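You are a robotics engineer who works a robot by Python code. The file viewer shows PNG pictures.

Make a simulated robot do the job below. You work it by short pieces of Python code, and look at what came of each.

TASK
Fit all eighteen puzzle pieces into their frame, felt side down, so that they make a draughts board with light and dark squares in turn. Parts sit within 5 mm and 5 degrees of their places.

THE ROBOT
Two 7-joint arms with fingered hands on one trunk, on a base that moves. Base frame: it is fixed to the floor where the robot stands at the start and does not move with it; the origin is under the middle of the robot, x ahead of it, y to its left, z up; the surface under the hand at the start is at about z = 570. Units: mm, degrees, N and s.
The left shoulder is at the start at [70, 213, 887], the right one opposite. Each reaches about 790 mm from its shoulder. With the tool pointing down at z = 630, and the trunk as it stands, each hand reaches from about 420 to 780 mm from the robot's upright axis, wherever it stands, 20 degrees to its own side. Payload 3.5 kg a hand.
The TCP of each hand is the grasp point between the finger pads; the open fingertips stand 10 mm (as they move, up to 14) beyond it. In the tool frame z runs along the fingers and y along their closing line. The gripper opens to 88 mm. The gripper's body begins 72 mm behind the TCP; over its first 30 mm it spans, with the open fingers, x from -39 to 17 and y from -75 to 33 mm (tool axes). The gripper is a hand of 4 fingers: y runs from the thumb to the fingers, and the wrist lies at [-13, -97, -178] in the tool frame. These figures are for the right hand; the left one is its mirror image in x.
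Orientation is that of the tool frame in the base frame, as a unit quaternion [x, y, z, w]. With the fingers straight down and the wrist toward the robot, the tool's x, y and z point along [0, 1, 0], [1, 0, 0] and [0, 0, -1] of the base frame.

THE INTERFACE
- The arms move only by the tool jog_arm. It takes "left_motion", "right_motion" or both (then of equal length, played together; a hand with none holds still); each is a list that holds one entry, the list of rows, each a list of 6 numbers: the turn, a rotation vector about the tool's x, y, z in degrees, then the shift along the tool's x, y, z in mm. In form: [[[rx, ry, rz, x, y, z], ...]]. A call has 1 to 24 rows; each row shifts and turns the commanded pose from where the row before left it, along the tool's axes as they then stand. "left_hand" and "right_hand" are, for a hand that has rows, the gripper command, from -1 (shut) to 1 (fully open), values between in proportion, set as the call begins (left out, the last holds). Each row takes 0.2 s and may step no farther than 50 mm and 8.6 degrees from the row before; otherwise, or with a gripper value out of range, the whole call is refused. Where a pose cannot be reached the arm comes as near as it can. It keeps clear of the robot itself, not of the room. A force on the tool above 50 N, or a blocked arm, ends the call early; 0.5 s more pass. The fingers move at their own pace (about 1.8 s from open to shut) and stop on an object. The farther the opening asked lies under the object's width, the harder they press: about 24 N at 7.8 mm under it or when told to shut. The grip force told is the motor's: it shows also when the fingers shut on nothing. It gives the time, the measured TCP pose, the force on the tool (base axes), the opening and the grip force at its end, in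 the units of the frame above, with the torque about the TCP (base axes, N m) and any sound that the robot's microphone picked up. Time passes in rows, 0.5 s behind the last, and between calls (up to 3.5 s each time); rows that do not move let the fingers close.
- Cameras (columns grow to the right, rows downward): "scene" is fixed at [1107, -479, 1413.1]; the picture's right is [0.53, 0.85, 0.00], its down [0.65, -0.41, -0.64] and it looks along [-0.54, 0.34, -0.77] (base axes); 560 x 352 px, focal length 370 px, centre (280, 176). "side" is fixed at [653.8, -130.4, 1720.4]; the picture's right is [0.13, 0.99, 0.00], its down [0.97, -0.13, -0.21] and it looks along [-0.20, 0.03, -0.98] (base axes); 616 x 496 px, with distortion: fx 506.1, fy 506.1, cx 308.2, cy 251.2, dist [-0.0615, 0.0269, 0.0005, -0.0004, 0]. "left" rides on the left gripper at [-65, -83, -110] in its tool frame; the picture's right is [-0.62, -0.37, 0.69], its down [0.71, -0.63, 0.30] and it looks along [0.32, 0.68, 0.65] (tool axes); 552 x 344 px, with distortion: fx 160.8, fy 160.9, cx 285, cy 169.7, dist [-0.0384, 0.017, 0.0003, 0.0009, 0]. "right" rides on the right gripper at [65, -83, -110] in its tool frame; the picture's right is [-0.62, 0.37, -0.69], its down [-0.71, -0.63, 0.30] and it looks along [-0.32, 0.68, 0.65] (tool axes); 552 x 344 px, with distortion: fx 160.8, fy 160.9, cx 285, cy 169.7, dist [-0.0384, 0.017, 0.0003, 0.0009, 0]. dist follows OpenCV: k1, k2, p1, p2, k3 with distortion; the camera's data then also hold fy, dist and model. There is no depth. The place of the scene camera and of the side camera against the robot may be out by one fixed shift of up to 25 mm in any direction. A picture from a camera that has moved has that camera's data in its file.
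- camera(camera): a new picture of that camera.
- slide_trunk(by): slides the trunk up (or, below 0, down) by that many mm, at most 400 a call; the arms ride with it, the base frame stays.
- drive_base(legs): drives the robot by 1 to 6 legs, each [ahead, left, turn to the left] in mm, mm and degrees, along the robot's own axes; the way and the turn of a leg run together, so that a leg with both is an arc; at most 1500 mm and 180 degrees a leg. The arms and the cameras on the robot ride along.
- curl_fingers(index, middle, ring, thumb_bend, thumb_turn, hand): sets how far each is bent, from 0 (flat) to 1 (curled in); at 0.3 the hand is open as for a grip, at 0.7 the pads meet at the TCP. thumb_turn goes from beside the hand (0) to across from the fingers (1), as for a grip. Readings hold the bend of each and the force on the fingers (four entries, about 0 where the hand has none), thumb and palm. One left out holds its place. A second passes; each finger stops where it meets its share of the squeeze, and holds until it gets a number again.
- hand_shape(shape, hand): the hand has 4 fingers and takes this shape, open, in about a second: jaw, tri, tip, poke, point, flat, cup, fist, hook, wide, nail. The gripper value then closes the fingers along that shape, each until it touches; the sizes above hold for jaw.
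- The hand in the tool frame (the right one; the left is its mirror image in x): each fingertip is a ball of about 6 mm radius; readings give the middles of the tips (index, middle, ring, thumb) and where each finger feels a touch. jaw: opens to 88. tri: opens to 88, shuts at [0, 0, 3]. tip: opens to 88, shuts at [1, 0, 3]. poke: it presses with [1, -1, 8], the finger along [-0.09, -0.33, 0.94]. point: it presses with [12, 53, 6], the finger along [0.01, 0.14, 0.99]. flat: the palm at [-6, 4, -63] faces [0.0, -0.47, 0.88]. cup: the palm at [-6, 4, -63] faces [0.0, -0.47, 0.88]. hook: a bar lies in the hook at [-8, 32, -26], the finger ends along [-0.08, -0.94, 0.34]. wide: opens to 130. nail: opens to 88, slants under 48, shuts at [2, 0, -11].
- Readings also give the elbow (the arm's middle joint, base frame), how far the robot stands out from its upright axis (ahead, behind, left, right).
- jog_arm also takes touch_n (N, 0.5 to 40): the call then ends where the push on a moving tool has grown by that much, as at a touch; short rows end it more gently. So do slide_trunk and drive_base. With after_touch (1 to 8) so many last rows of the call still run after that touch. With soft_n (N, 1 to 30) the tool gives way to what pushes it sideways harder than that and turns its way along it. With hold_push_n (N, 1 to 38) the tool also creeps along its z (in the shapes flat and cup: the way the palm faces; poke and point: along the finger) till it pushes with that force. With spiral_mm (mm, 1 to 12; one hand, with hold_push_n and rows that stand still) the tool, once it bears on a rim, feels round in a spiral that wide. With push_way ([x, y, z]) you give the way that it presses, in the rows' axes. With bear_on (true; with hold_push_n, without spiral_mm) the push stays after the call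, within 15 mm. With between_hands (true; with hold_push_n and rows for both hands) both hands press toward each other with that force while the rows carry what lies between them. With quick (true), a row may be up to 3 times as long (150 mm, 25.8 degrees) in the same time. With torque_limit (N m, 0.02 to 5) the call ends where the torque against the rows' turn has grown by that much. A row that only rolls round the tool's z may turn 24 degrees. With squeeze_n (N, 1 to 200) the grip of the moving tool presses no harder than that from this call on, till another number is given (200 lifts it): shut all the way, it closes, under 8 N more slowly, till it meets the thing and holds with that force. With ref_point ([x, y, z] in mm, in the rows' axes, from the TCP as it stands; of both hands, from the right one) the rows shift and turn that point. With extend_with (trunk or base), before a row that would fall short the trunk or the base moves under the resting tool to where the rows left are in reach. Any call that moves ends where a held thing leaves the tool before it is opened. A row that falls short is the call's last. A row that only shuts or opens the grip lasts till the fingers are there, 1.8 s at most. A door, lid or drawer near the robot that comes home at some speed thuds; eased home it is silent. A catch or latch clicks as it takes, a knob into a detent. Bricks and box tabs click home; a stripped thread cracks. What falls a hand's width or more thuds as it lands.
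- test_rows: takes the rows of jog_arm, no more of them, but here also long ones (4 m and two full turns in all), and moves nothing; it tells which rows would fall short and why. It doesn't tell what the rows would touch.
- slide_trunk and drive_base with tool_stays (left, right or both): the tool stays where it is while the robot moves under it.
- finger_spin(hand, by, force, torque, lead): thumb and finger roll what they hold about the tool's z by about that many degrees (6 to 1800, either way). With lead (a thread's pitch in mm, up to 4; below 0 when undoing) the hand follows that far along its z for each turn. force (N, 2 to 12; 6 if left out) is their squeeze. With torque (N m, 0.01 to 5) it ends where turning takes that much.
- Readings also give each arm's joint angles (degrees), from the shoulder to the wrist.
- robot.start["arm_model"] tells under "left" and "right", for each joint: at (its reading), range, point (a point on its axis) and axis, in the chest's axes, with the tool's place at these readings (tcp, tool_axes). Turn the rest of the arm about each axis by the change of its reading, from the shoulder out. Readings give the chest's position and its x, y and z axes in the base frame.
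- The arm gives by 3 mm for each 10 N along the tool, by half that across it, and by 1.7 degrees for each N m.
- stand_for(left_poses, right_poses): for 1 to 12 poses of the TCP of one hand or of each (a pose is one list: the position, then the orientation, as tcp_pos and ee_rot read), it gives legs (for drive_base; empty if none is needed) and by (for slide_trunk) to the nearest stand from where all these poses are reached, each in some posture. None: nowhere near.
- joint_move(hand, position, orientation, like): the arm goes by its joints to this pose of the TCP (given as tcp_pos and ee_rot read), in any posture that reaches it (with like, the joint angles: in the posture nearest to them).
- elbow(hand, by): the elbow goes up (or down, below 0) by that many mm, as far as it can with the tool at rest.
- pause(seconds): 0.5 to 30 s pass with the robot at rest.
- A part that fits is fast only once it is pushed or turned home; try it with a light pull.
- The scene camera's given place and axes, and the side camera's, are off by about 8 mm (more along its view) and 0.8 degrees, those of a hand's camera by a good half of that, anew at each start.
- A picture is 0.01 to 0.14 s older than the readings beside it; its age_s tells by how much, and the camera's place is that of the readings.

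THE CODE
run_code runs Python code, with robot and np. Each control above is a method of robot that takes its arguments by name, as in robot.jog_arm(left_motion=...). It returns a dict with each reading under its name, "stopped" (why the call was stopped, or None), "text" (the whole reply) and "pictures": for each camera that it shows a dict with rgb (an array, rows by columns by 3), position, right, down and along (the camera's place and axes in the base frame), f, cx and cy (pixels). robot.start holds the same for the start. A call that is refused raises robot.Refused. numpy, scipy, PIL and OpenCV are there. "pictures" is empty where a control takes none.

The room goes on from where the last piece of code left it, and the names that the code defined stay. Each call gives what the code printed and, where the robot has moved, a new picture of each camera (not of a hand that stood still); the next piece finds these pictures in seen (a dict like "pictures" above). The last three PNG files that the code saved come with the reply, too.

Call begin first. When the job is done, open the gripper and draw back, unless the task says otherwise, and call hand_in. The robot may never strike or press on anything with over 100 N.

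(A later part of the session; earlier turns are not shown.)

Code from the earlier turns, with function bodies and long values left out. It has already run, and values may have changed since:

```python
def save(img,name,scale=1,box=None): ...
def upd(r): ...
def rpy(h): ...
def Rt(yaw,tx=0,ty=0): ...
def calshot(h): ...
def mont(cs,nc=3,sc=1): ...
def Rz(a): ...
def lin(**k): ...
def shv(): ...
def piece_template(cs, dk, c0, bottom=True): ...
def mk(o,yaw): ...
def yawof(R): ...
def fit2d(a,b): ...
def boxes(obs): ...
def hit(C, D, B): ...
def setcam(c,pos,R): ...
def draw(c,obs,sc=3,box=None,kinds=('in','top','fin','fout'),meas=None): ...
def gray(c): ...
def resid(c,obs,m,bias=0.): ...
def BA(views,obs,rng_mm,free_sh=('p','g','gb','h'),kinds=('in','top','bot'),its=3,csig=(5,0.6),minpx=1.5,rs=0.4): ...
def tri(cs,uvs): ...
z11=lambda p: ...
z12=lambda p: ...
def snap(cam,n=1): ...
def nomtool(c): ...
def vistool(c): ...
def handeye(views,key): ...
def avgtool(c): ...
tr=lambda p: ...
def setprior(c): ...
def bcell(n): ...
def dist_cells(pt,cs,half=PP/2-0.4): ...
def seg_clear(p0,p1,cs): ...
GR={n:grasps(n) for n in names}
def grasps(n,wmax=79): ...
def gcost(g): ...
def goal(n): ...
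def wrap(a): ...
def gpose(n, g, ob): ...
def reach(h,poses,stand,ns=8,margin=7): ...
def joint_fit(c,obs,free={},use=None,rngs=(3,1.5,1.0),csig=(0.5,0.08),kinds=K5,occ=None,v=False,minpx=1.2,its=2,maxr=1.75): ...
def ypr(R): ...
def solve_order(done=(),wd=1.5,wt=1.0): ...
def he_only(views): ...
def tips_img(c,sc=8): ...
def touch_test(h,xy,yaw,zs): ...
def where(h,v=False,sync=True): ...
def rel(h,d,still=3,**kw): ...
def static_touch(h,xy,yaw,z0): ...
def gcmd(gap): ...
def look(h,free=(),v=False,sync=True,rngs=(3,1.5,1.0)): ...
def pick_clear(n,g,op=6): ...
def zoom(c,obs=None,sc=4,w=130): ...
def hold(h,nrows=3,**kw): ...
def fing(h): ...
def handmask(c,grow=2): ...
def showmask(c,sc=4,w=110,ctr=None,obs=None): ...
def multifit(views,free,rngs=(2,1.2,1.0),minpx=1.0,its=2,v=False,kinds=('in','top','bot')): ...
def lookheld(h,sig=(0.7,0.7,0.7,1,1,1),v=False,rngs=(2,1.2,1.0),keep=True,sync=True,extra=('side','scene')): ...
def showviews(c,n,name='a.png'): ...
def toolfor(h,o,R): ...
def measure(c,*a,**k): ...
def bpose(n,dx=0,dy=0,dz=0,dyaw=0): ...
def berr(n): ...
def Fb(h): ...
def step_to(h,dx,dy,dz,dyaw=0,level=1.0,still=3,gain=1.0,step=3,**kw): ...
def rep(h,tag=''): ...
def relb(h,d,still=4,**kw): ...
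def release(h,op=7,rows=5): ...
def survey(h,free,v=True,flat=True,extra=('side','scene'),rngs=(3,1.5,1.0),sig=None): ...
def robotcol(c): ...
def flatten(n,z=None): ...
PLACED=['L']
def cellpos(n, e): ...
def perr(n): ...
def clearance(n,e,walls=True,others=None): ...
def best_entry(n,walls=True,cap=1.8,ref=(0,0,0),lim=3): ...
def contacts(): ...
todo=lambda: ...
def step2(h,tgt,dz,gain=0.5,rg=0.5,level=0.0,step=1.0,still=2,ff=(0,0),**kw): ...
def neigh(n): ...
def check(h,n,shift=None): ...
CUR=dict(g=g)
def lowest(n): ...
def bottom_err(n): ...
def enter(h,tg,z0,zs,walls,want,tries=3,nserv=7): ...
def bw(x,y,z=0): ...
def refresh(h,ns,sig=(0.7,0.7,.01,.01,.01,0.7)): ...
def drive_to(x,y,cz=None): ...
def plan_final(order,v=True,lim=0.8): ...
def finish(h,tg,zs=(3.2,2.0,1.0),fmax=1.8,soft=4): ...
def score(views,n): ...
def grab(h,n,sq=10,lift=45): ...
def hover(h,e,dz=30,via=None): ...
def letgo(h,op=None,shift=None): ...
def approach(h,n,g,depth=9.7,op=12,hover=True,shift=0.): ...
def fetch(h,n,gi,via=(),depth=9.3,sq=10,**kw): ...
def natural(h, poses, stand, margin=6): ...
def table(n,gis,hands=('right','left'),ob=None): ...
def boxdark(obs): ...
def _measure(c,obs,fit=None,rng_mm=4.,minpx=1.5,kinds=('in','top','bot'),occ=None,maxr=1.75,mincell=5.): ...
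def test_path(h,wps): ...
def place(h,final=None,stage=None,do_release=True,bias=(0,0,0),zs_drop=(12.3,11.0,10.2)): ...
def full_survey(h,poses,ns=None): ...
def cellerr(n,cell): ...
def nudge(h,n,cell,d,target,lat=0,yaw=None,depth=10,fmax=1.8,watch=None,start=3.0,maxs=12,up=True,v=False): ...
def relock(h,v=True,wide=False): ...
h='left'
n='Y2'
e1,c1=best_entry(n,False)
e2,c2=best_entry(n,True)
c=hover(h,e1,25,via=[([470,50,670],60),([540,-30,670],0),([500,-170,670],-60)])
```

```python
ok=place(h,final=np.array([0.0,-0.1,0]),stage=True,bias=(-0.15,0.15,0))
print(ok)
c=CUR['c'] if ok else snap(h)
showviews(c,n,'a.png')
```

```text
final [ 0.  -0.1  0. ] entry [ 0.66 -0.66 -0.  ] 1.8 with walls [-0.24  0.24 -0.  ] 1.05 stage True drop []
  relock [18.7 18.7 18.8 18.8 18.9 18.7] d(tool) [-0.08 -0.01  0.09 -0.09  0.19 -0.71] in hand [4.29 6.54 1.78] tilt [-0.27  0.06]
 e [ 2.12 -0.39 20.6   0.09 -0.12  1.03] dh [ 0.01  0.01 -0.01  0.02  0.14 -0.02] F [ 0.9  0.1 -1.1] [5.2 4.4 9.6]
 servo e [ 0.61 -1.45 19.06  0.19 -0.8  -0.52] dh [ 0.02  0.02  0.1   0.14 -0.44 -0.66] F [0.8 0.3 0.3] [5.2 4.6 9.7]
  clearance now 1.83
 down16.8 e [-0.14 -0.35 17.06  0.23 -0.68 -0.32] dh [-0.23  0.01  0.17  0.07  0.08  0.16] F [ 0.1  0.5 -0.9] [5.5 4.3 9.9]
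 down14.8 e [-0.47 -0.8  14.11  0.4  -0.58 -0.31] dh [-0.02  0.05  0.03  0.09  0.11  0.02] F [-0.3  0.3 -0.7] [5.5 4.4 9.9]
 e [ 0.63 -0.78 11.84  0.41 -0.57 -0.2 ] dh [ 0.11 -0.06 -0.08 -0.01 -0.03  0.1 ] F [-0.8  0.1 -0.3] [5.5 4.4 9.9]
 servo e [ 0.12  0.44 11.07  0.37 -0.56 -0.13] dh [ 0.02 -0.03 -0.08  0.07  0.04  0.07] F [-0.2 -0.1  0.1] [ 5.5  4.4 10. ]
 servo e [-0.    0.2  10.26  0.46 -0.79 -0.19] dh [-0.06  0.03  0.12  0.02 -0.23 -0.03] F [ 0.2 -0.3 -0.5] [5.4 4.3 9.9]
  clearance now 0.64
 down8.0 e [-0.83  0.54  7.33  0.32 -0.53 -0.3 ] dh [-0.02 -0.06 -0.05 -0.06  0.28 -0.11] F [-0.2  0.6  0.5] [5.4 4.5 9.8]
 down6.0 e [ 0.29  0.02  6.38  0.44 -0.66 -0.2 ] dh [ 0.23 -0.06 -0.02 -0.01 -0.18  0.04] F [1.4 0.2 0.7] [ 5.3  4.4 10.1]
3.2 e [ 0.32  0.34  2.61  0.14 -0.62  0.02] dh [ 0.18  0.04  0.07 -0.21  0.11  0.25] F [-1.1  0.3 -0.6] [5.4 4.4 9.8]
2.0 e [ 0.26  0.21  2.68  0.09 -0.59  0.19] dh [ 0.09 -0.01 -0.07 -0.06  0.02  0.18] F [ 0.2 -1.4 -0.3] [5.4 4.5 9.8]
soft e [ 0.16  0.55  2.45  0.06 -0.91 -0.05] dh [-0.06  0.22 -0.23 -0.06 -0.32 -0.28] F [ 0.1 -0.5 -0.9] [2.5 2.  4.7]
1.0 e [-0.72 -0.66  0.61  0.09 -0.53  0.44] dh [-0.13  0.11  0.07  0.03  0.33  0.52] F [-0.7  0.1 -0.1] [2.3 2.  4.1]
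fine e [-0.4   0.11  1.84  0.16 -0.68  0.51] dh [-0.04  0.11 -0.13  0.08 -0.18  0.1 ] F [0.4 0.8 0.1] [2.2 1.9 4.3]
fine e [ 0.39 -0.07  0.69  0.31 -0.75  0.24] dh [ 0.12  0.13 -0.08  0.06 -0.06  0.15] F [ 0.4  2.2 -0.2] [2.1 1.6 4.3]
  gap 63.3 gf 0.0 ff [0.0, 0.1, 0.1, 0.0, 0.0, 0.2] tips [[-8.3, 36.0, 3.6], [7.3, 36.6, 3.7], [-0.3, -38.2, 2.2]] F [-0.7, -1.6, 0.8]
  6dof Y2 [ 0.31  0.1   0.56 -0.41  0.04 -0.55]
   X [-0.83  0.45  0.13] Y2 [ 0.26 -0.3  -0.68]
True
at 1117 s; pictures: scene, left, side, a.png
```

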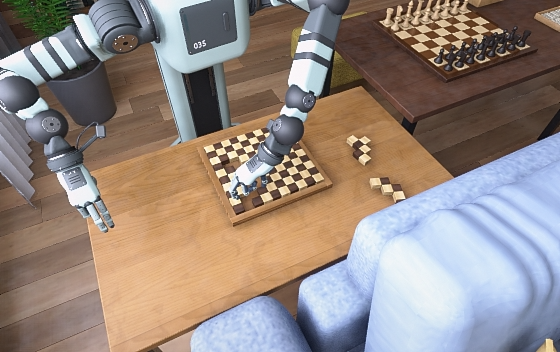

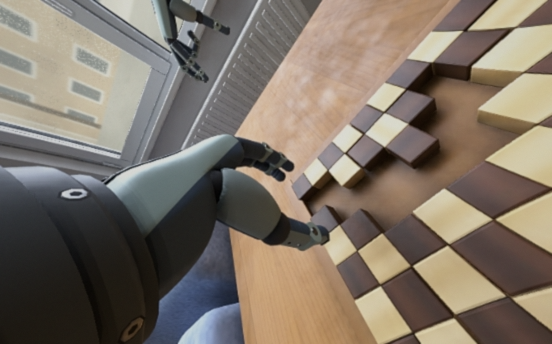

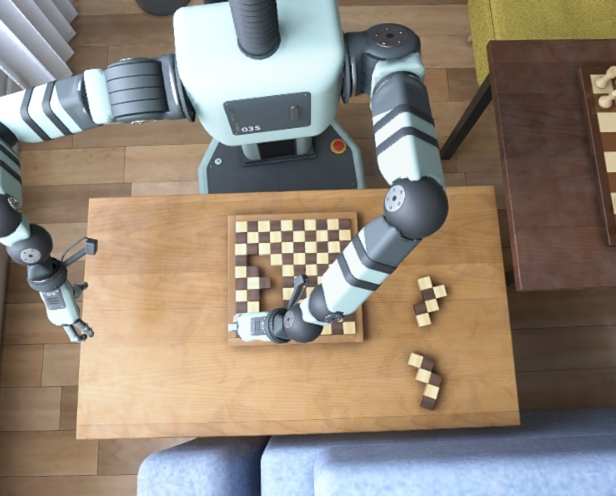

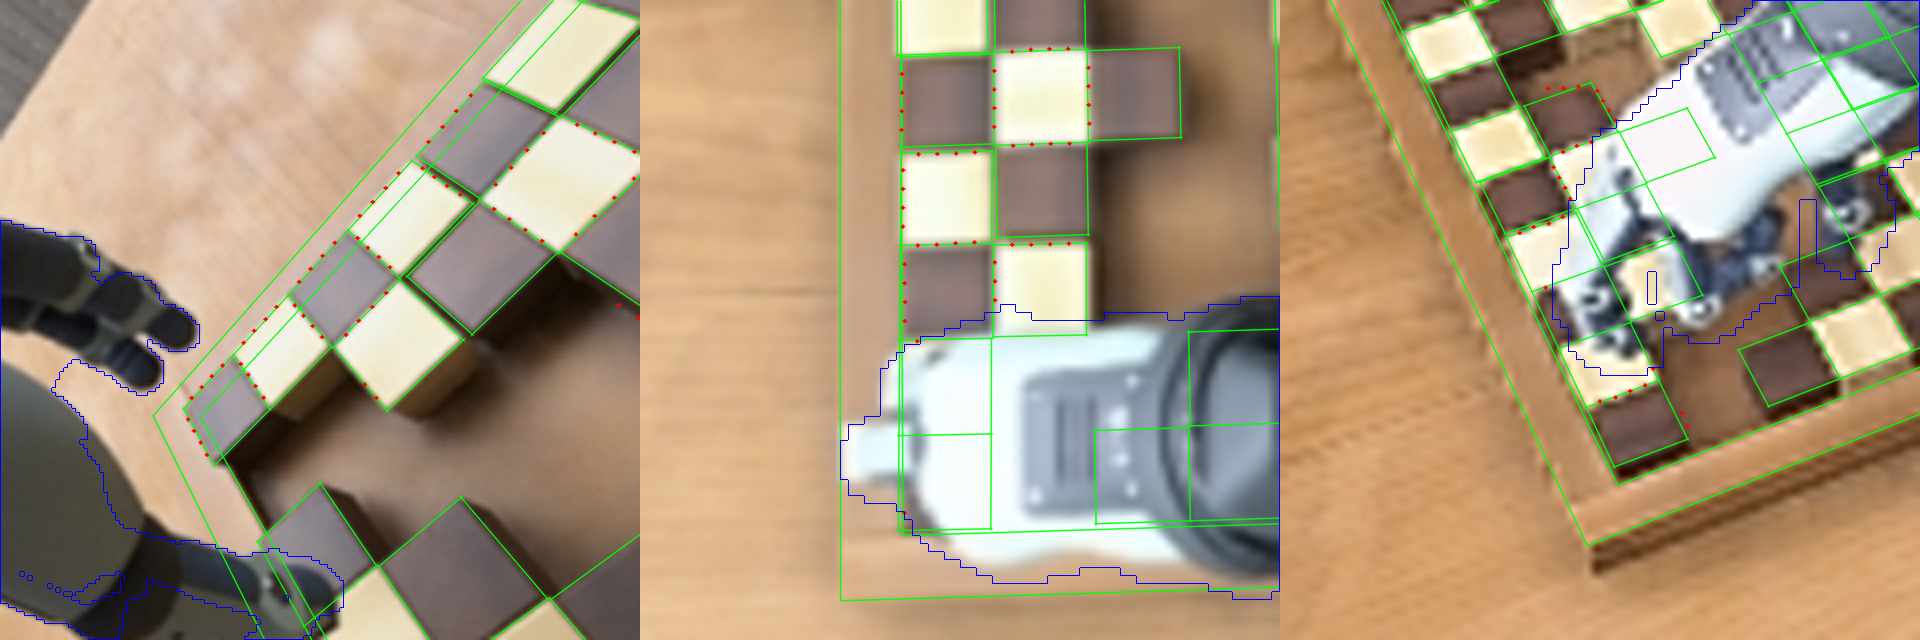

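```python
upd(robot.hand_shape(shape='poke',hand=h)); hold(h,3)
c=refresh(h,['X','Y2','A','S','Y3'])
print(' '.join('%s %s'%(k,perr(k)) for k in PLACED))
c=nudge(h,'Y2',(7,1),(0,-1),-0.75,lat=4,watch=['Y2','X','A'],up=False)
c=nudge(h,'X',(5,2),(0,-1),-0.6,lat=0,watch=['Y2','X','Y3','S'])
plan_final(todo())
for n_ in todo(): print(n_,best_entry(n_,True))
showviews(c,'X','a.png')
```

```text
L [ 0.27  0.4  -0.06] V [-0.18  0.08  0.53] Z2 [ 0.39  0.75 -0.07] Z1 [0.84 0.25 0.29] Q [ 1.02  0.66 -0.37] R [ 0.45  0.92 -0.2 ] T [ 0.13  0.91 -0.22] Y1 [-0.04  0.17  0.27] K [-0.45  0.23 -0.55] W [-0.11  0.39 -0.11] S [-0.69  0.52 -0.  ] F [-0.45  0.11 -0.  ] A [-0.13  0.63 -0.07] Y3 [-0.48 -0.78  0.06] X [-0.88  0.44  0.07] Y2 [ 0.25 -0.28 -0.41]
Y2 (7, 1) from 0.10 0.16/0.0 0.25/0.0 -0.41/0.7 -0.58/2.1 
  after Y2 [ 0.54 -0.    0.85] X [-0.86  0.51  0.  ] A [-0.14  0.75 -0.05]
X (5, 2) from 0.48 0.43/0.0 0.43/0.1 0.35/0.1 -0.59/0.1 
  after Y2 [0.62 0.02 0.79] X [-0.61 -0.7   0.56] Y3 [-0.49 -0.78  0.04] S [-0.56  0.37  0.05]
H (-0.0,-0.3) t 0.5 0.8 | M (-0.0,-0.0) t 0.4 1.2
H (array([-0.07,  0.2 ,  0.64]), np.float64(0.6559714566041587))
M (array([-0.52, -0.1 ,  0.  ]), np.float64(0.39643586373860024))
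at 1152 s; pictures: scene, left, side, a.png
```

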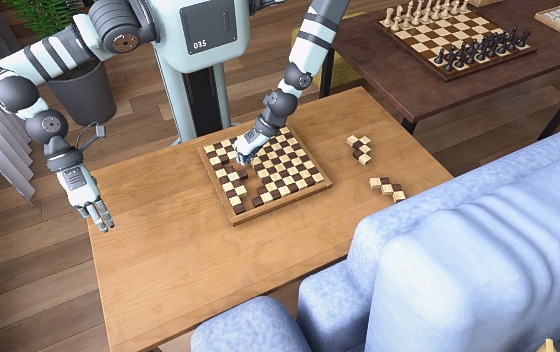

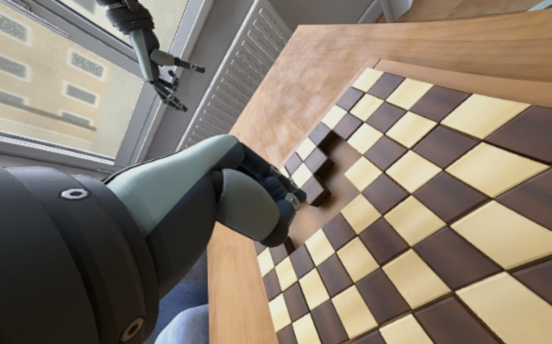

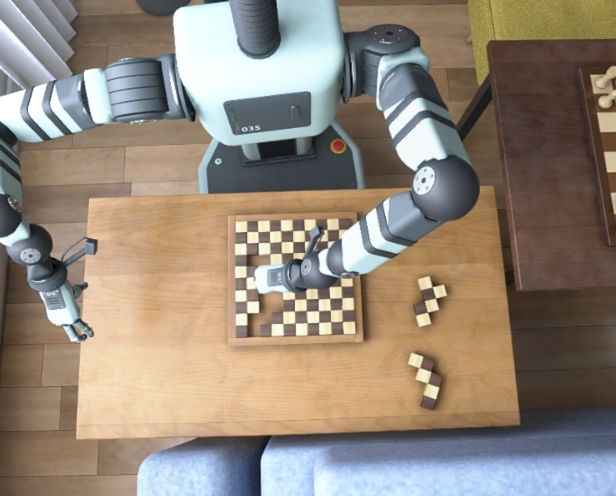

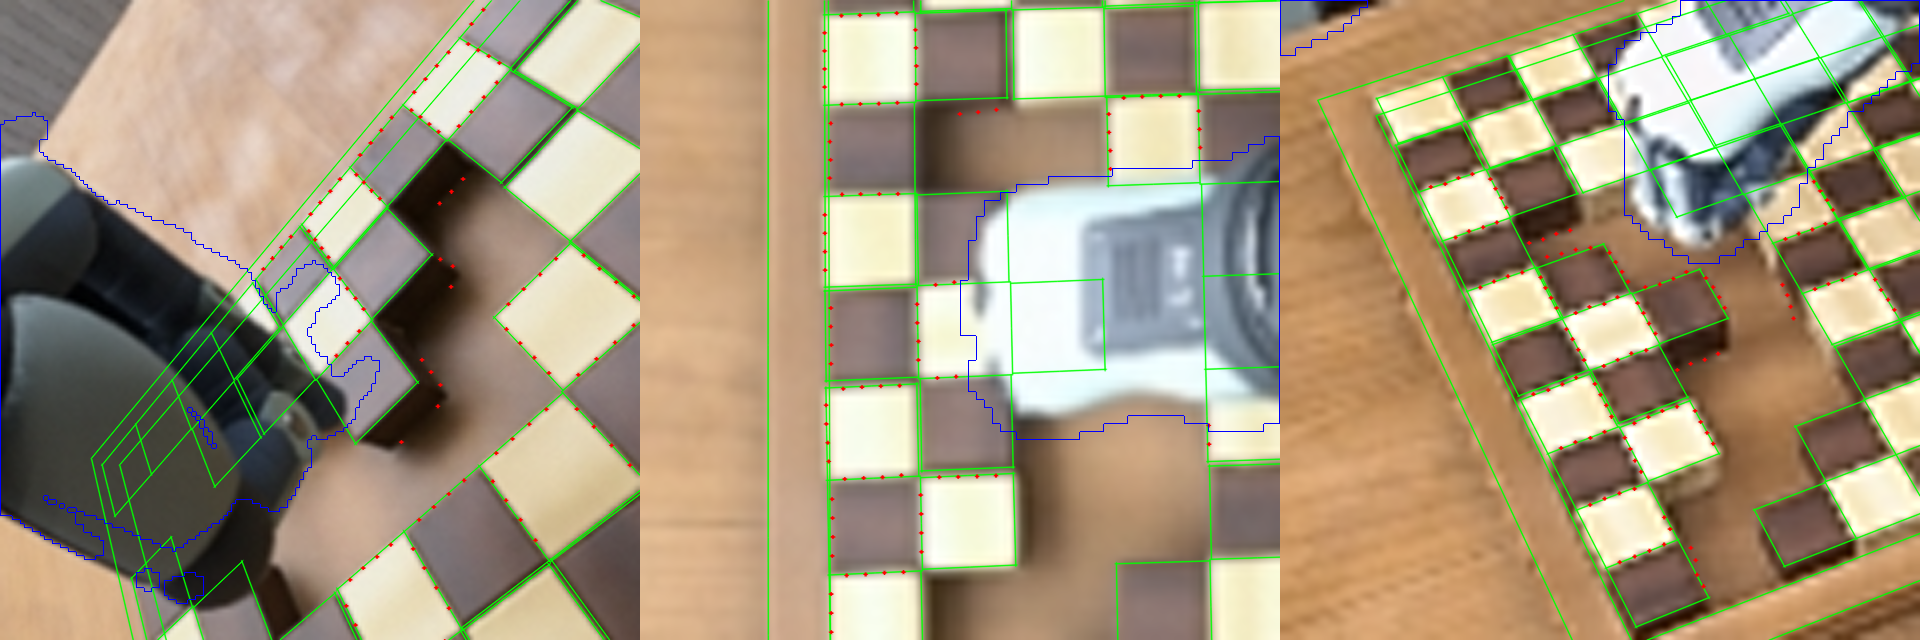

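```python
c=nudge(h,'A',(8,3),(1,0),0.75,lat=0,watch=['Y2','X','A','S'],up=False,fmax=1.2)
c=nudge(h,'Y2',(8,0),(0,-1),-0.8,lat=6,watch=['Y2','X','A'],fmax=1.2)
plan_final(todo())
for n_ in todo(): print(n_,best_entry(n_,True))
showviews(c,'Y2','a.png')
```

```text
A (8, 3) from 0.04 -0.03/0.0 0.15/0.2 0.17/0.0 0.98/0.2 
  after Y2 [ 0.54 -0.01  0.79] X [-0.78 -0.62  0.58] A [1.02 0.92 0.04] S [-0.53  0.39  0.1 ]
Y2 (8, 0) from -0.15 -0.17/0.2 -0.18/0.0 -0.15/0.0 -0.65/2.6 
  after Y2 [ 0.63  0.28 -0.06] X [-0.78 -0.3   0.4 ] A [ 0.87  0.64 -0.05]
H (-0.0,-0.2) t 0.6 1.0 | M (-0.0,-0.0) t 0.4 1.1
H (array([ 0.38,  0.43, -0.  ]), np.float64(0.5781453114670508))
M (array([-0.56,  0.04,  0.  ]), np.float64(0.36514234753186614))
at 1183 s; pictures: scene, left, side, a.png
```

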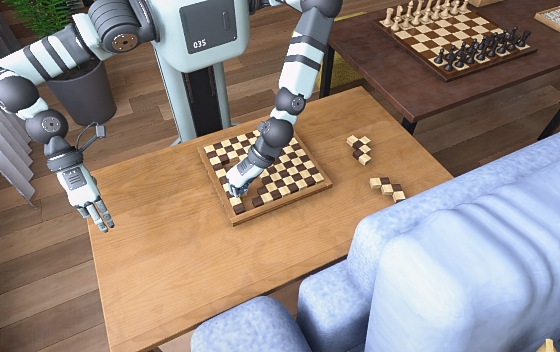

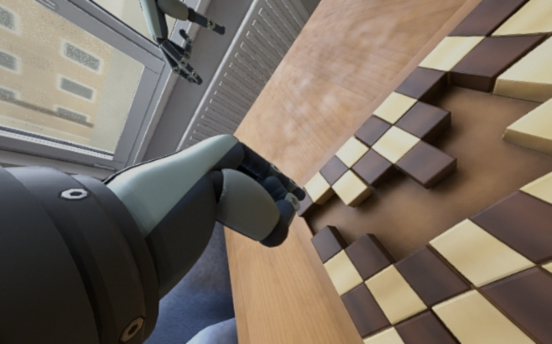

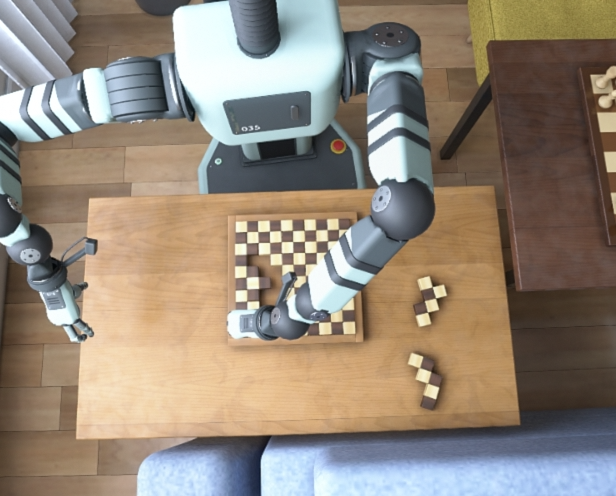

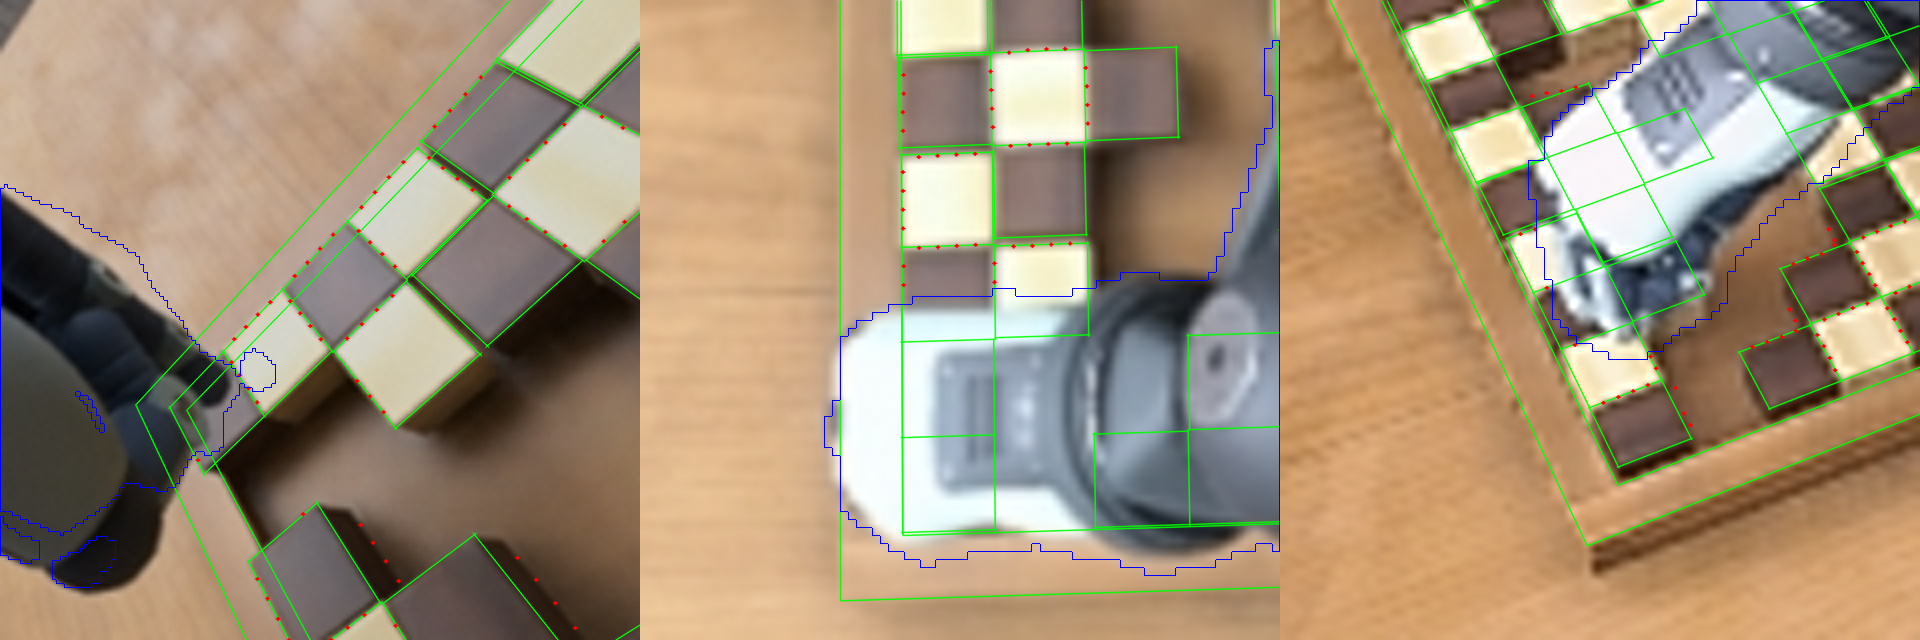

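```python
c=nudge(h,'Y2',(7,1),(-1,0),0.0,lat=-2.5,watch=['Y2','X','A'],fmax=1.0)
vs=full_survey(h,[([560,-215,650],-96),([530,-190,655],-96),([500,-230,650],-80),([540,-230,655],-110)],ns=['X','Y2','A','S','Y3','W','F'])
plan_final(todo())
for n_ in todo(): print(n_,best_entry(n_,True))
c=snap(h); showviews(vs[1],'Y2','a.png') if 'views' in vs[1] else None
```

```text
Y2 (7, 1) from 0.64 0.64/0.1 0.58/0.1 0.55/0.1 0.53/0.0 0.01/0.0 
  after Y2 [0.29 0.5  0.3 ] X [-0.76 -0.24  0.72] A [0.91 0.67 0.02]
X [-0.76 -0.26  0.66] Y2 [0.03 0.45 0.04] A [0.96 0.77 0.02] S [-0.53  0.4   0.15] Y3 [-0.46 -0.83  0.18] W [-0.09  0.44 -0.2 ] F [-0.44  0.15 -0.18]
H (-0.0,-0.1) t 0.9 1.0 | M (-0.0,-0.0) t 0.3 1.1
H (array([0.06, 0.62, 0.  ]), np.float64(0.8987761498354615))
M (array([-0.61,  0.11, -0.  ]), np.float64(0.2552602284722391))
at 1211 s; pictures: scene, left, side
```

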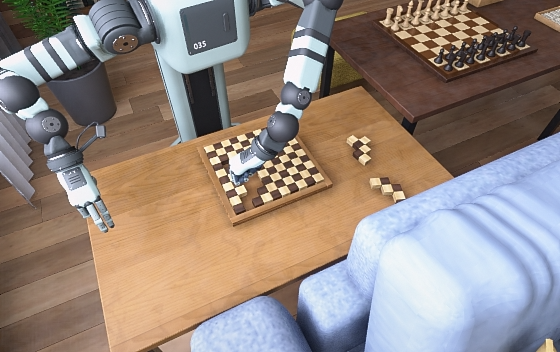

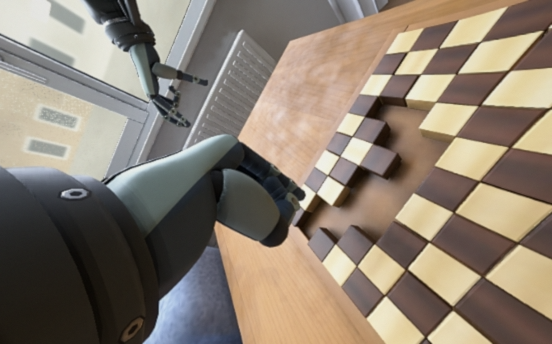

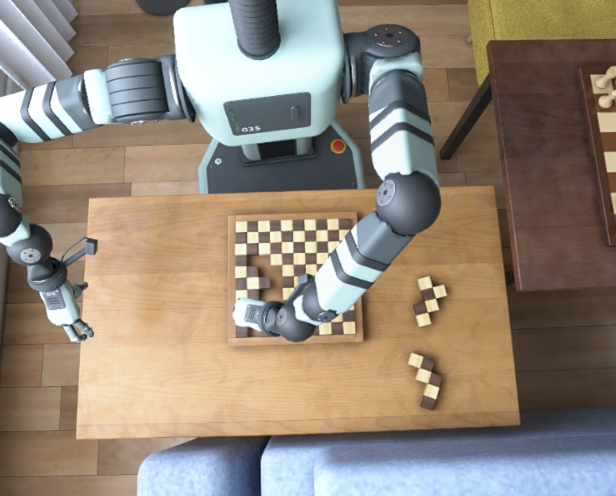

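```python
rel(h,[0,0,25],still=0)
upd(robot.hand_shape(shape='tri',hand=h))
n='H'
print(GR[n][0])
c=fetch(h,n,0,via=[([520,-60,690],-80),([550,90,690],-84)],depth=9.0)
showviews(c,n,'a.png')
```

```text
{'ui': 3, 'c': array([ 91., -78.]), 'w': np.float64(51.2), 'blk': frozenset({'A', 'Y2'}), 'lat': np.float64(-13.0), 'lon': np.float64(-8.666666666666671), 'tips': [(array([ 91., -46.]), array([-0.,  1.])), (array([  83.25, -110.  ]), array([ 0., -1.])), (array([  98.75, -110.  ]), array([ 0., -1.]))], 'mar': 5, 'rp': array([ True,  True,  True,  True,  True,  True,  True, False]), 'rl': array([False, False,  True,  True, False,  True,  True,  True]), 'py': np.float64(-84.08202436062015), 'ly': np.float64(-95.65515420218759), 'rc': np.float64(0.0)}
clear (np.float64(77.6), 'M')
above err [ 0.3  -0.08 -0.06] 0.18 gap 62.6
at err [-0.62  0.01  0.03] [-0.38 -0.42 -0.07] [0.0, 0.0, 0.0, 0.0, 0.0, 0.0]
  gap 46.2 gf 10.2 ff [4.4, 5.8, 0.0, 0.1, 10.2, 0.0] tips [[-7.0, 30.4, 2.6], [7.1, 30.1, 2.8], [0.1, -29.0, 2.1]] F [0.1, 0.3, -0.1]
  relock [33.2 33.2 33.2 33.2 33.2 33.2] d(tool) [-0.26  0.44  0.04  0.16  0.61 -0.22] in hand [-12.71  -8.07   1.47] tilt [-0.54  0.23]
  gap 46.1 gf 9.8 ff [4.3, 5.9, 0.0, 0.1, 10.2, 0.0] tips [[-7.0, 30.4, 2.6], [7.2, 28.4, 2.6], [0.1, -29.0, 2.1]] F [-0.1, -0.6, -0.3]
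[123.2, 41.8, 7.6, 91.7, -7.4, -41.2, -109.1]
at 1234 s; pictures: scene, left, side, a.png
```

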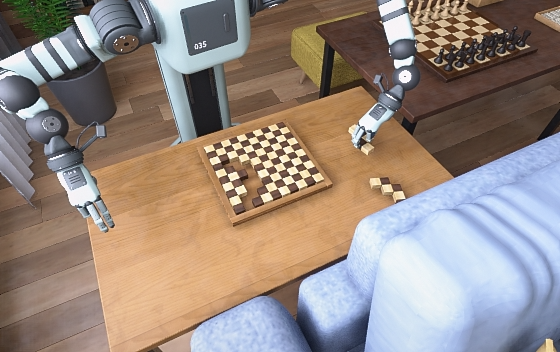

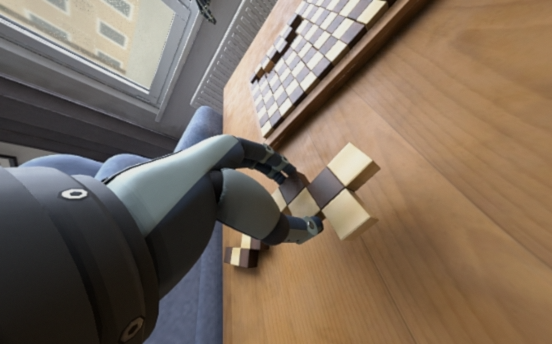

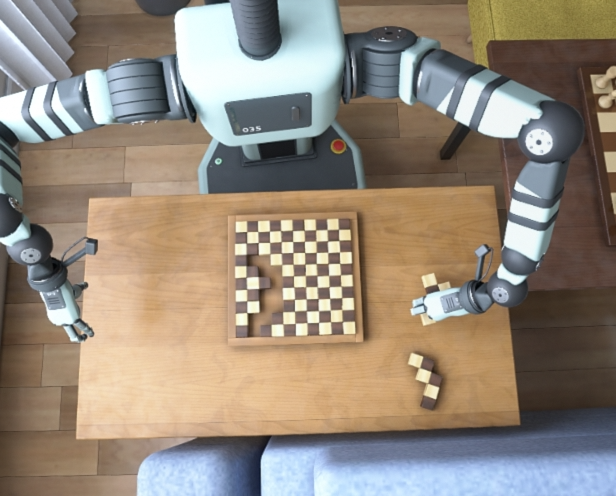

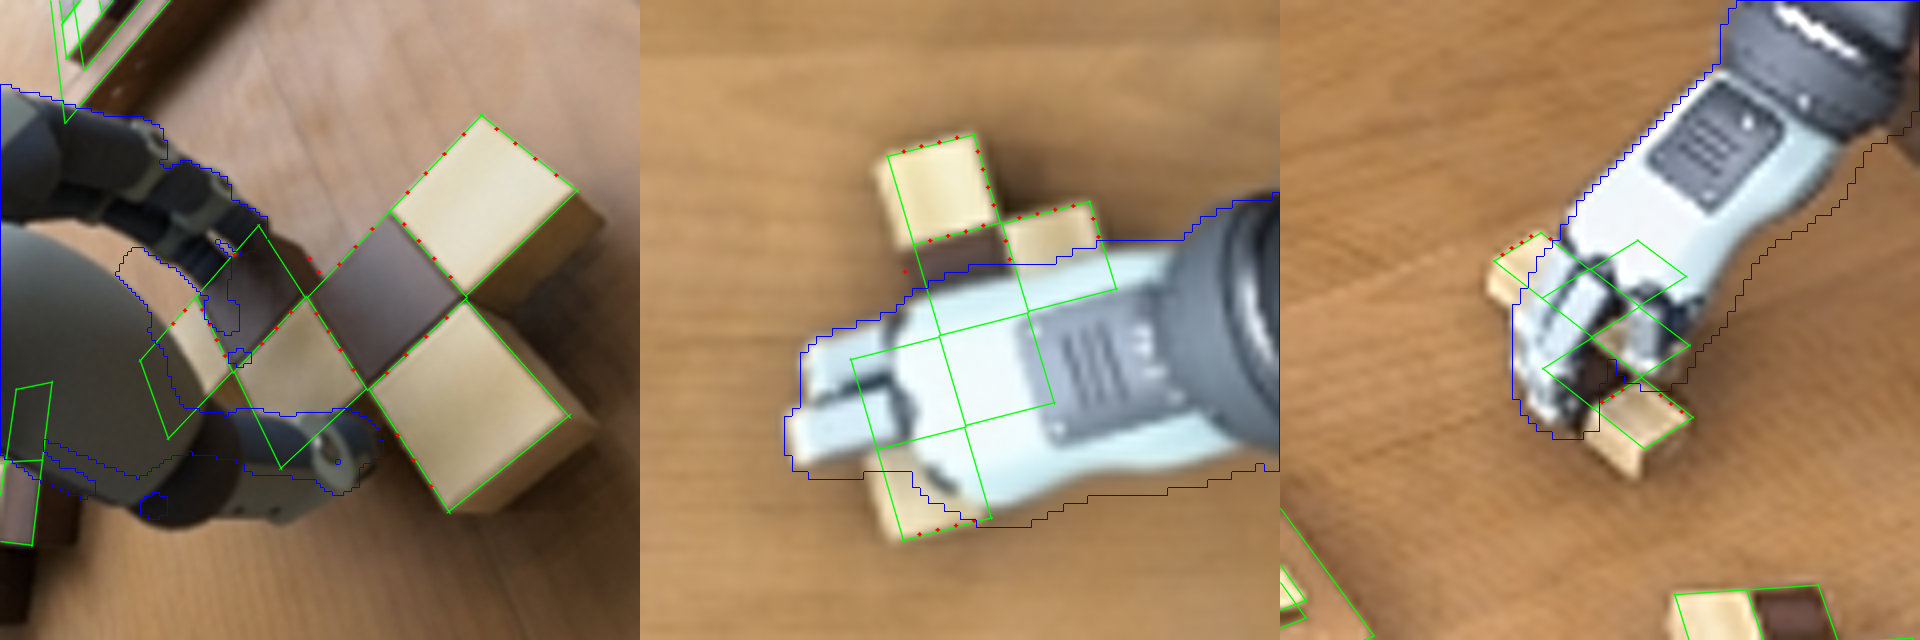

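```python
e2,c2=best_entry(n,True); print(e2,c2)
c=hover(h,e2,25,via=[([555,100,665],-86),([540,-100,665],-92)])
showviews(c,n,'a.png')
```

```text
[0.06 0.62 0.  ] 0.8987761498354615
  relock [23.2 23.2 23.2 23.2 23.2 23.2] d(tool) [ 0.59  0.14  0.77 -0.05  0.53  0.11] in hand [-12.12  -7.93   2.24] tilt [-0.35 -0.36]
[111.1, 0.6, 38.5, 88.1, -1.7, -22.5, -81.4]
hover e [-0.55  0.47 27.12  0.63 -0.3  -0.14] dh [-0.51  0.34  0.34  0.21 -0.19  0.12] F [-0.3 -0.8 -0.9] [3.9 5.8 9.6]
at 1244 s; pictures: scene, left, side, a.png
```

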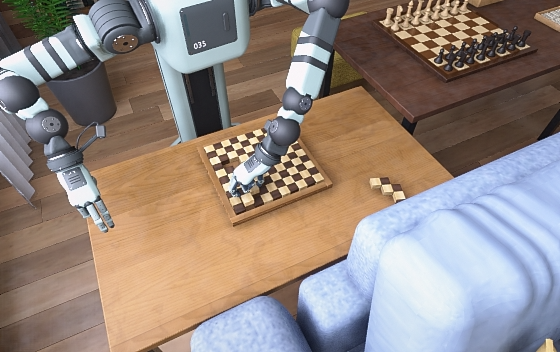

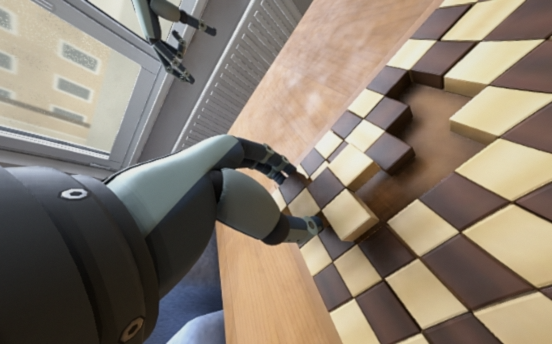

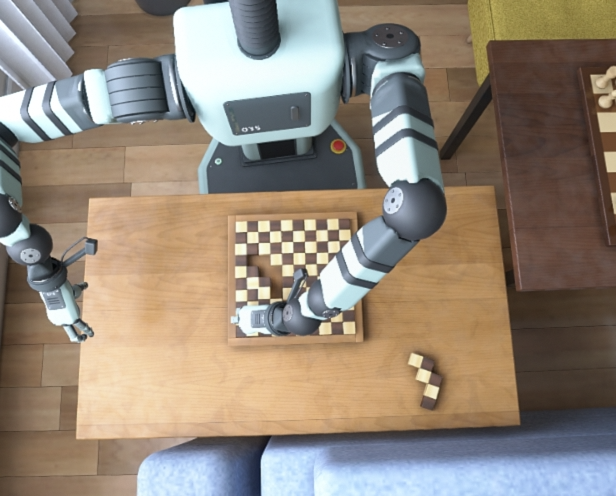

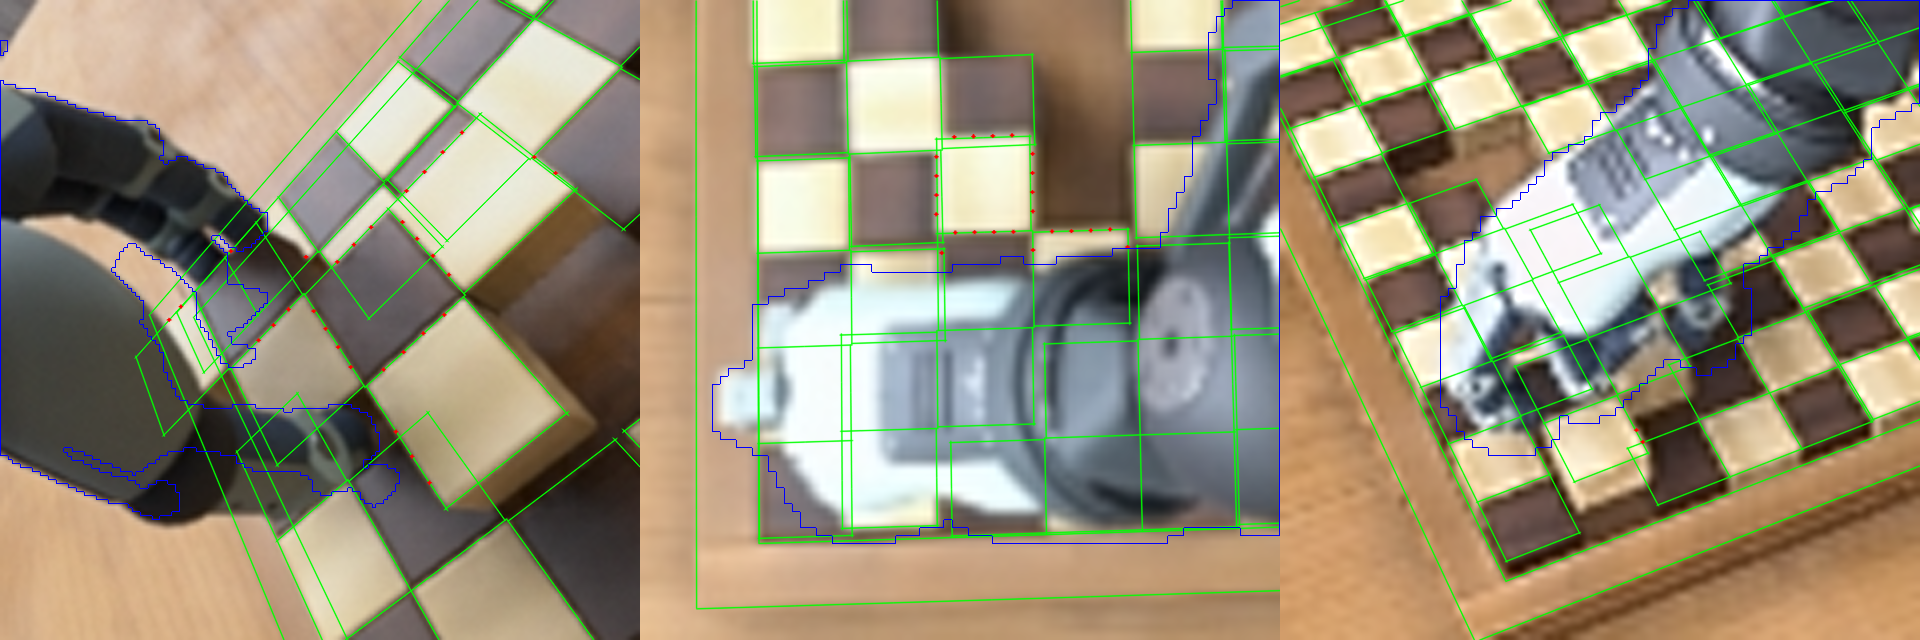

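```python
for i in range(3):
    c=relock(h); rep(h)
```

```text
  relock [25.7 25.7 25.7 25.7 25.7 25.7] d(tool) [-0.14 -0.35 -0.58  0.3   0.43 -0.17] in hand [-12.81  -8.57   1.33] tilt [-0.84  0.84]
 e [-0.8   0.62 27.86  0.91 -0.77  0.03] dh [ 0.   -0.01 -0.   -0.   -0.01 -0.  ] F [-0.3 -0.8 -0.9] [3.9 5.8 9.6]
  relock [25.2 25.2 25.2 25.2 25.2 25.2] d(tool) [-0.01  0.05  0.09  0.   -0.19  0.11] in hand [-12.81  -8.51   1.42] tilt [-0.66  0.85]
 e [-0.82  0.57 27.77  0.93 -0.58 -0.08] dh [ 0.   -0.    0.    0.01 -0.01  0.  ] F [-0.3 -0.8 -0.9] [3.9 5.8 9.6]
  relock [25.2 25.2 25.2 25.2 25.2 25.2] d(tool) [ 0.    0.    0.01 -0.   -0.03  0.01] in hand [-12.81  -8.5    1.42] tilt [-0.65  0.86]
 e [-0.8   0.59 27.82  0.88 -0.67 -0.01] dh [ 0.02  0.03  0.05 -0.06 -0.11  0.07] F [-0.3 -0.8 -0.9] [3.9 5.8 9.6]
at 1255 s; pictures: none, as the robot has not moved
```

```python
step2(h,e2,22,gain=1,rg=1,level=1,step=2); relock(h); rep(h)
ok=place(h,final=e2,stage=False,do_release=False,zs_drop=(12.3,10.8,9.6))
print(ok)
c=rep(h); showviews(c,n,'a.png')
```

```text
relock [25.4 25.4 25.4 25.4 25.4 25.4] d(tool) [-0.32  0.03  0.6  -0.45  1.11 -0.54] in hand [-13.12  -8.51   1.97] tilt [-1.18 -0.49]
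 e [-0.44  0.11 21.72 -0.32 -1.71 -0.09] dh [ 0.68  0.14  0.04  0.03 -0.49 -0.67] F [-0.3  0.1 -0.7] [ 3.8  6.4 10. ]
final [0.06 0.62 0.  ] entry [0.46 0.62 0.02] 1.0 with walls [0.06 0.62 0.  ] 0.9 stage False drop ['A', 'Y2']
  relock [26.9 26.9 26.9 26.9 26.9 26.9] d(tool) [-1.05  0.02 -0.97  0.65 -1.12 -0.81] in hand [-13.5   -8.7    0.95] tilt [1.39 0.84]
 e [-0.36  1.62 21.35  0.68  1.44  0.49] dh [ 0.12  0.12  0.07 -0.02  0.01 -0.14] F [ 0.3  0.1 -0.8] [3.8 5.7 9.7]
 servo e [ 0.62  1.2  19.99  0.08 -0.09 -0.59] dh [ 0.74  0.24 -0.01 -0.06 -0.36 -1.15] F [-0.3 -0.5 -0.9] [3.6 6.2 9.9]
 servo e [ 0.42  0.71 18.61  0.37 -0.29 -0.08] dh [-0.24 -0.12 -0.07  0.22 -0.24  0.53] F [-0.1  0.8 -0.9] [3.6 6.2 9.7]
 servo e [-1.1   0.68 19.52  0.13 -0.45  0.68] dh [-0.56 -0.29 -0.22 -0.2  -0.17  0.77] F [-0.2 -0.2 -0.1] [3.8 5.9 9.7]
 servo e [-0.11 -0.03 19.55  0.13 -0.18  0.36] dh [ 0.12  0.01 -0.1  -0.01  0.28 -0.31] F [0.2 0.3 0.1] [3.7 5.8 9.6]
 servo e [ 1.12  1.13 18.77  0.19 -0.6  -0.96] dh [ 0.81  0.17 -0.1  -0.02 -0.43 -0.81] F [ 0.3 -0.3 -0.3] [3.7 6.3 9.9]
 servo e [-0.08  0.16 19.68  0.13 -0.54  0.16] dh [-0.07 -0.21 -0.05 -0.17 -0.07  0.6 ] F [-0.1 -0.5  0.9] [4.  6.1 9.9]
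  clearance now 0.55
 down16.8 e [-0.14 -0.26 16.17  0.11 -0.65  0.25] dh [-0.02 -0.03 -0.01  0.   -0.08  0.08] F [-0.2  0.4 -0.1] [ 3.7  6.  10. ]
 down14.8 e [ 0.16  0.51 15.38  0.2  -0.62  0.29] dh [-0.01  0.08  0.    0.08  0.04  0.03] F [ 1.1 -1.2 -0.2] [3.8 6.1 9.9]
12.3 e [ 0.06  0.74 11.28  0.12 -0.74  0.26] dh [-0.03 -0.03  0.03 -0.05 -0.11 -0.05] F [-0.3  0.4 -1.2] [3.8 6.1 9.8]
10.8 e [ 0.06  0.61 10.42  0.2  -0.55  0.22] dh [ 0.01  0.03 -0.01  0.11  0.13 -0.02] F [ 0.4  0.5 -0.9] [3.8 6.1 9.8]
soft e [-0.26  0.79  9.98 -0.03 -0.56  0.09] dh [-0.28  0.2  -0.47 -0.24  0.01 -0.13] F [ 0.3 -0.4  0.2] [1.6 2.8 4.4]
9.6 e [-0.24  0.56 10.3   0.14 -0.19 -0.08] dh [-0.   -0.21  0.32  0.21  0.35 -0.17] F [-0.1 -0.5 -1.3] [1.6 2.7 4.3]
True
 e [-0.26  0.56 10.33  0.2  -0.05 -0.16] dh [-0.02  0.01  0.03  0.08  0.14 -0.08] F [-0.1 -0.5 -1.3] [1.6 2.7 4.3]
at 1288 s; pictures: scene, left, side, a.png
```

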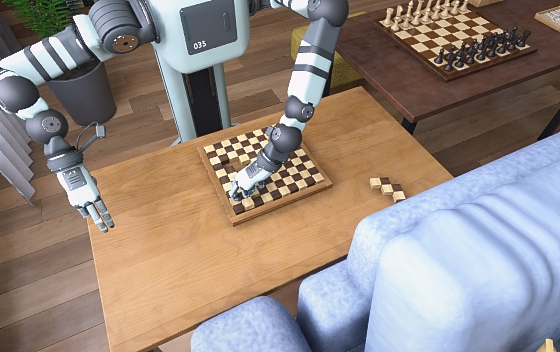

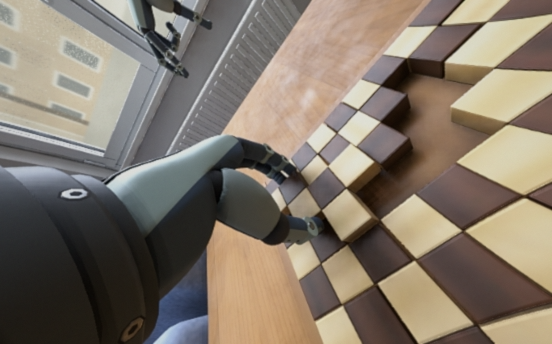

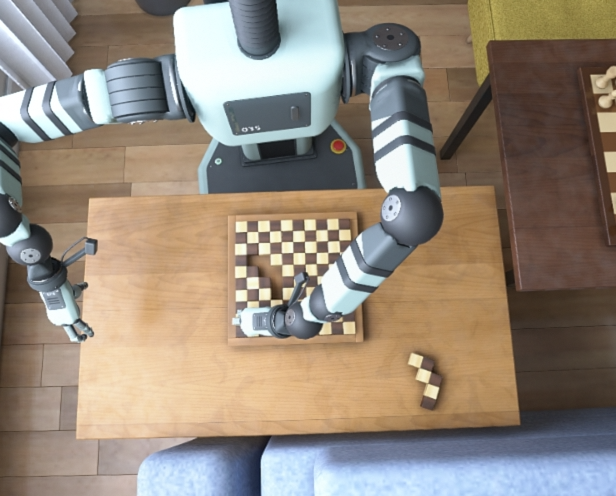

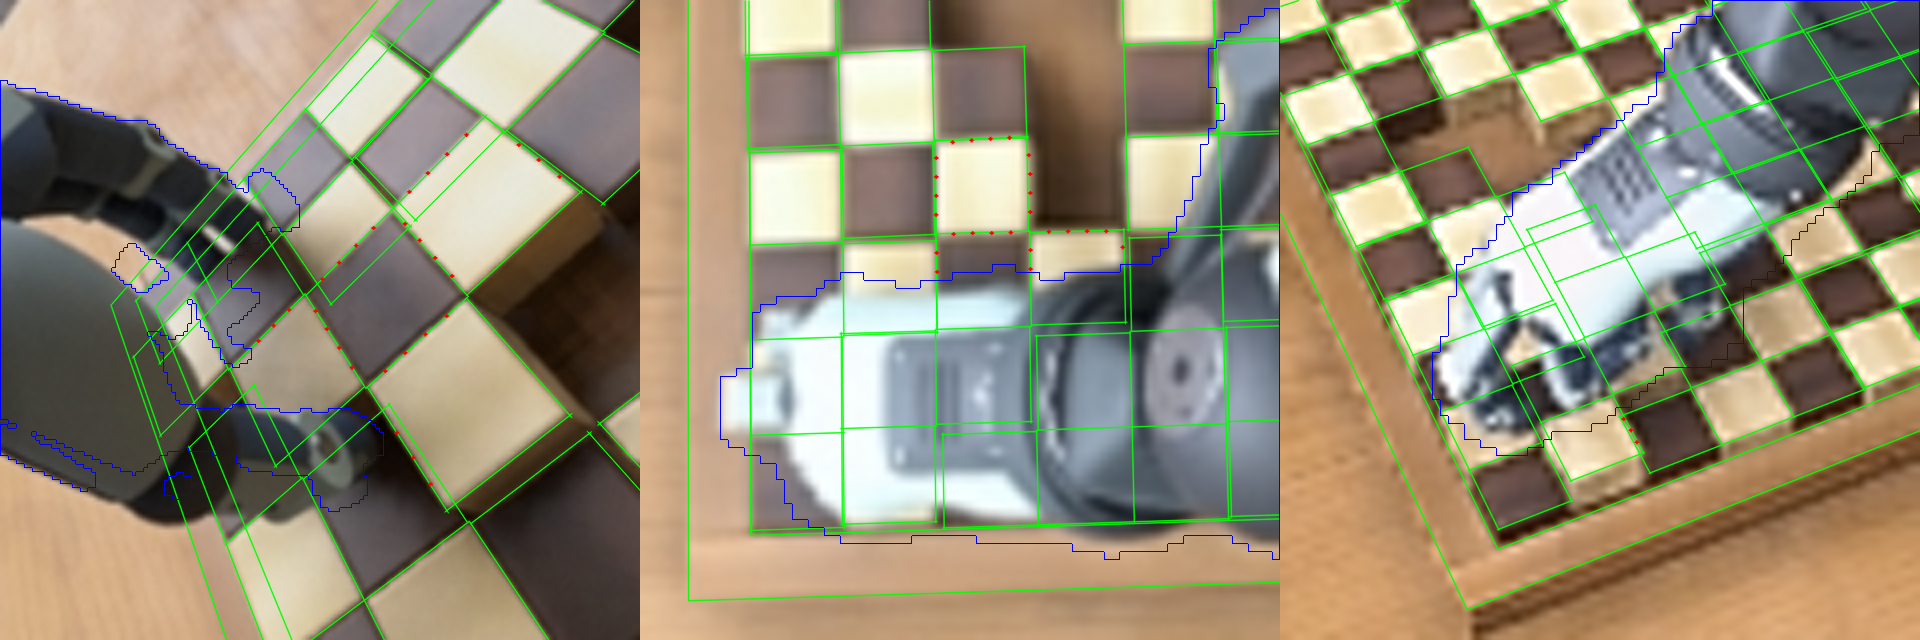

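```python
c=letgo(h); showviews(c,n,'a.png'); save(c['rgb'] if 'rgb' in c else seen['left']['rgb'],'b.png',3)
```

```text
gap 58.4 gf 0.2 ff [0.1, 0.1, 0.1, 0.1, 0.0, 0.0] tips [[-7.1, 35.4, 3.3], [6.8, 34.7, 3.4], [-0.2, -36.9, 1.4]] F [0.5, 0.4, -0.1]
  6dof H [ 0.38  1.55  0.61 -0.27  0.25 -0.  ]
   A [0.94 0.72 0.09] X [-0.77 -0.12  0.72] Y2 [ 0.17  0.24 -0.07] H [0.34 1.26 0.02]
at 1296 s; pictures: scene, left, side, a.png, b.png
```

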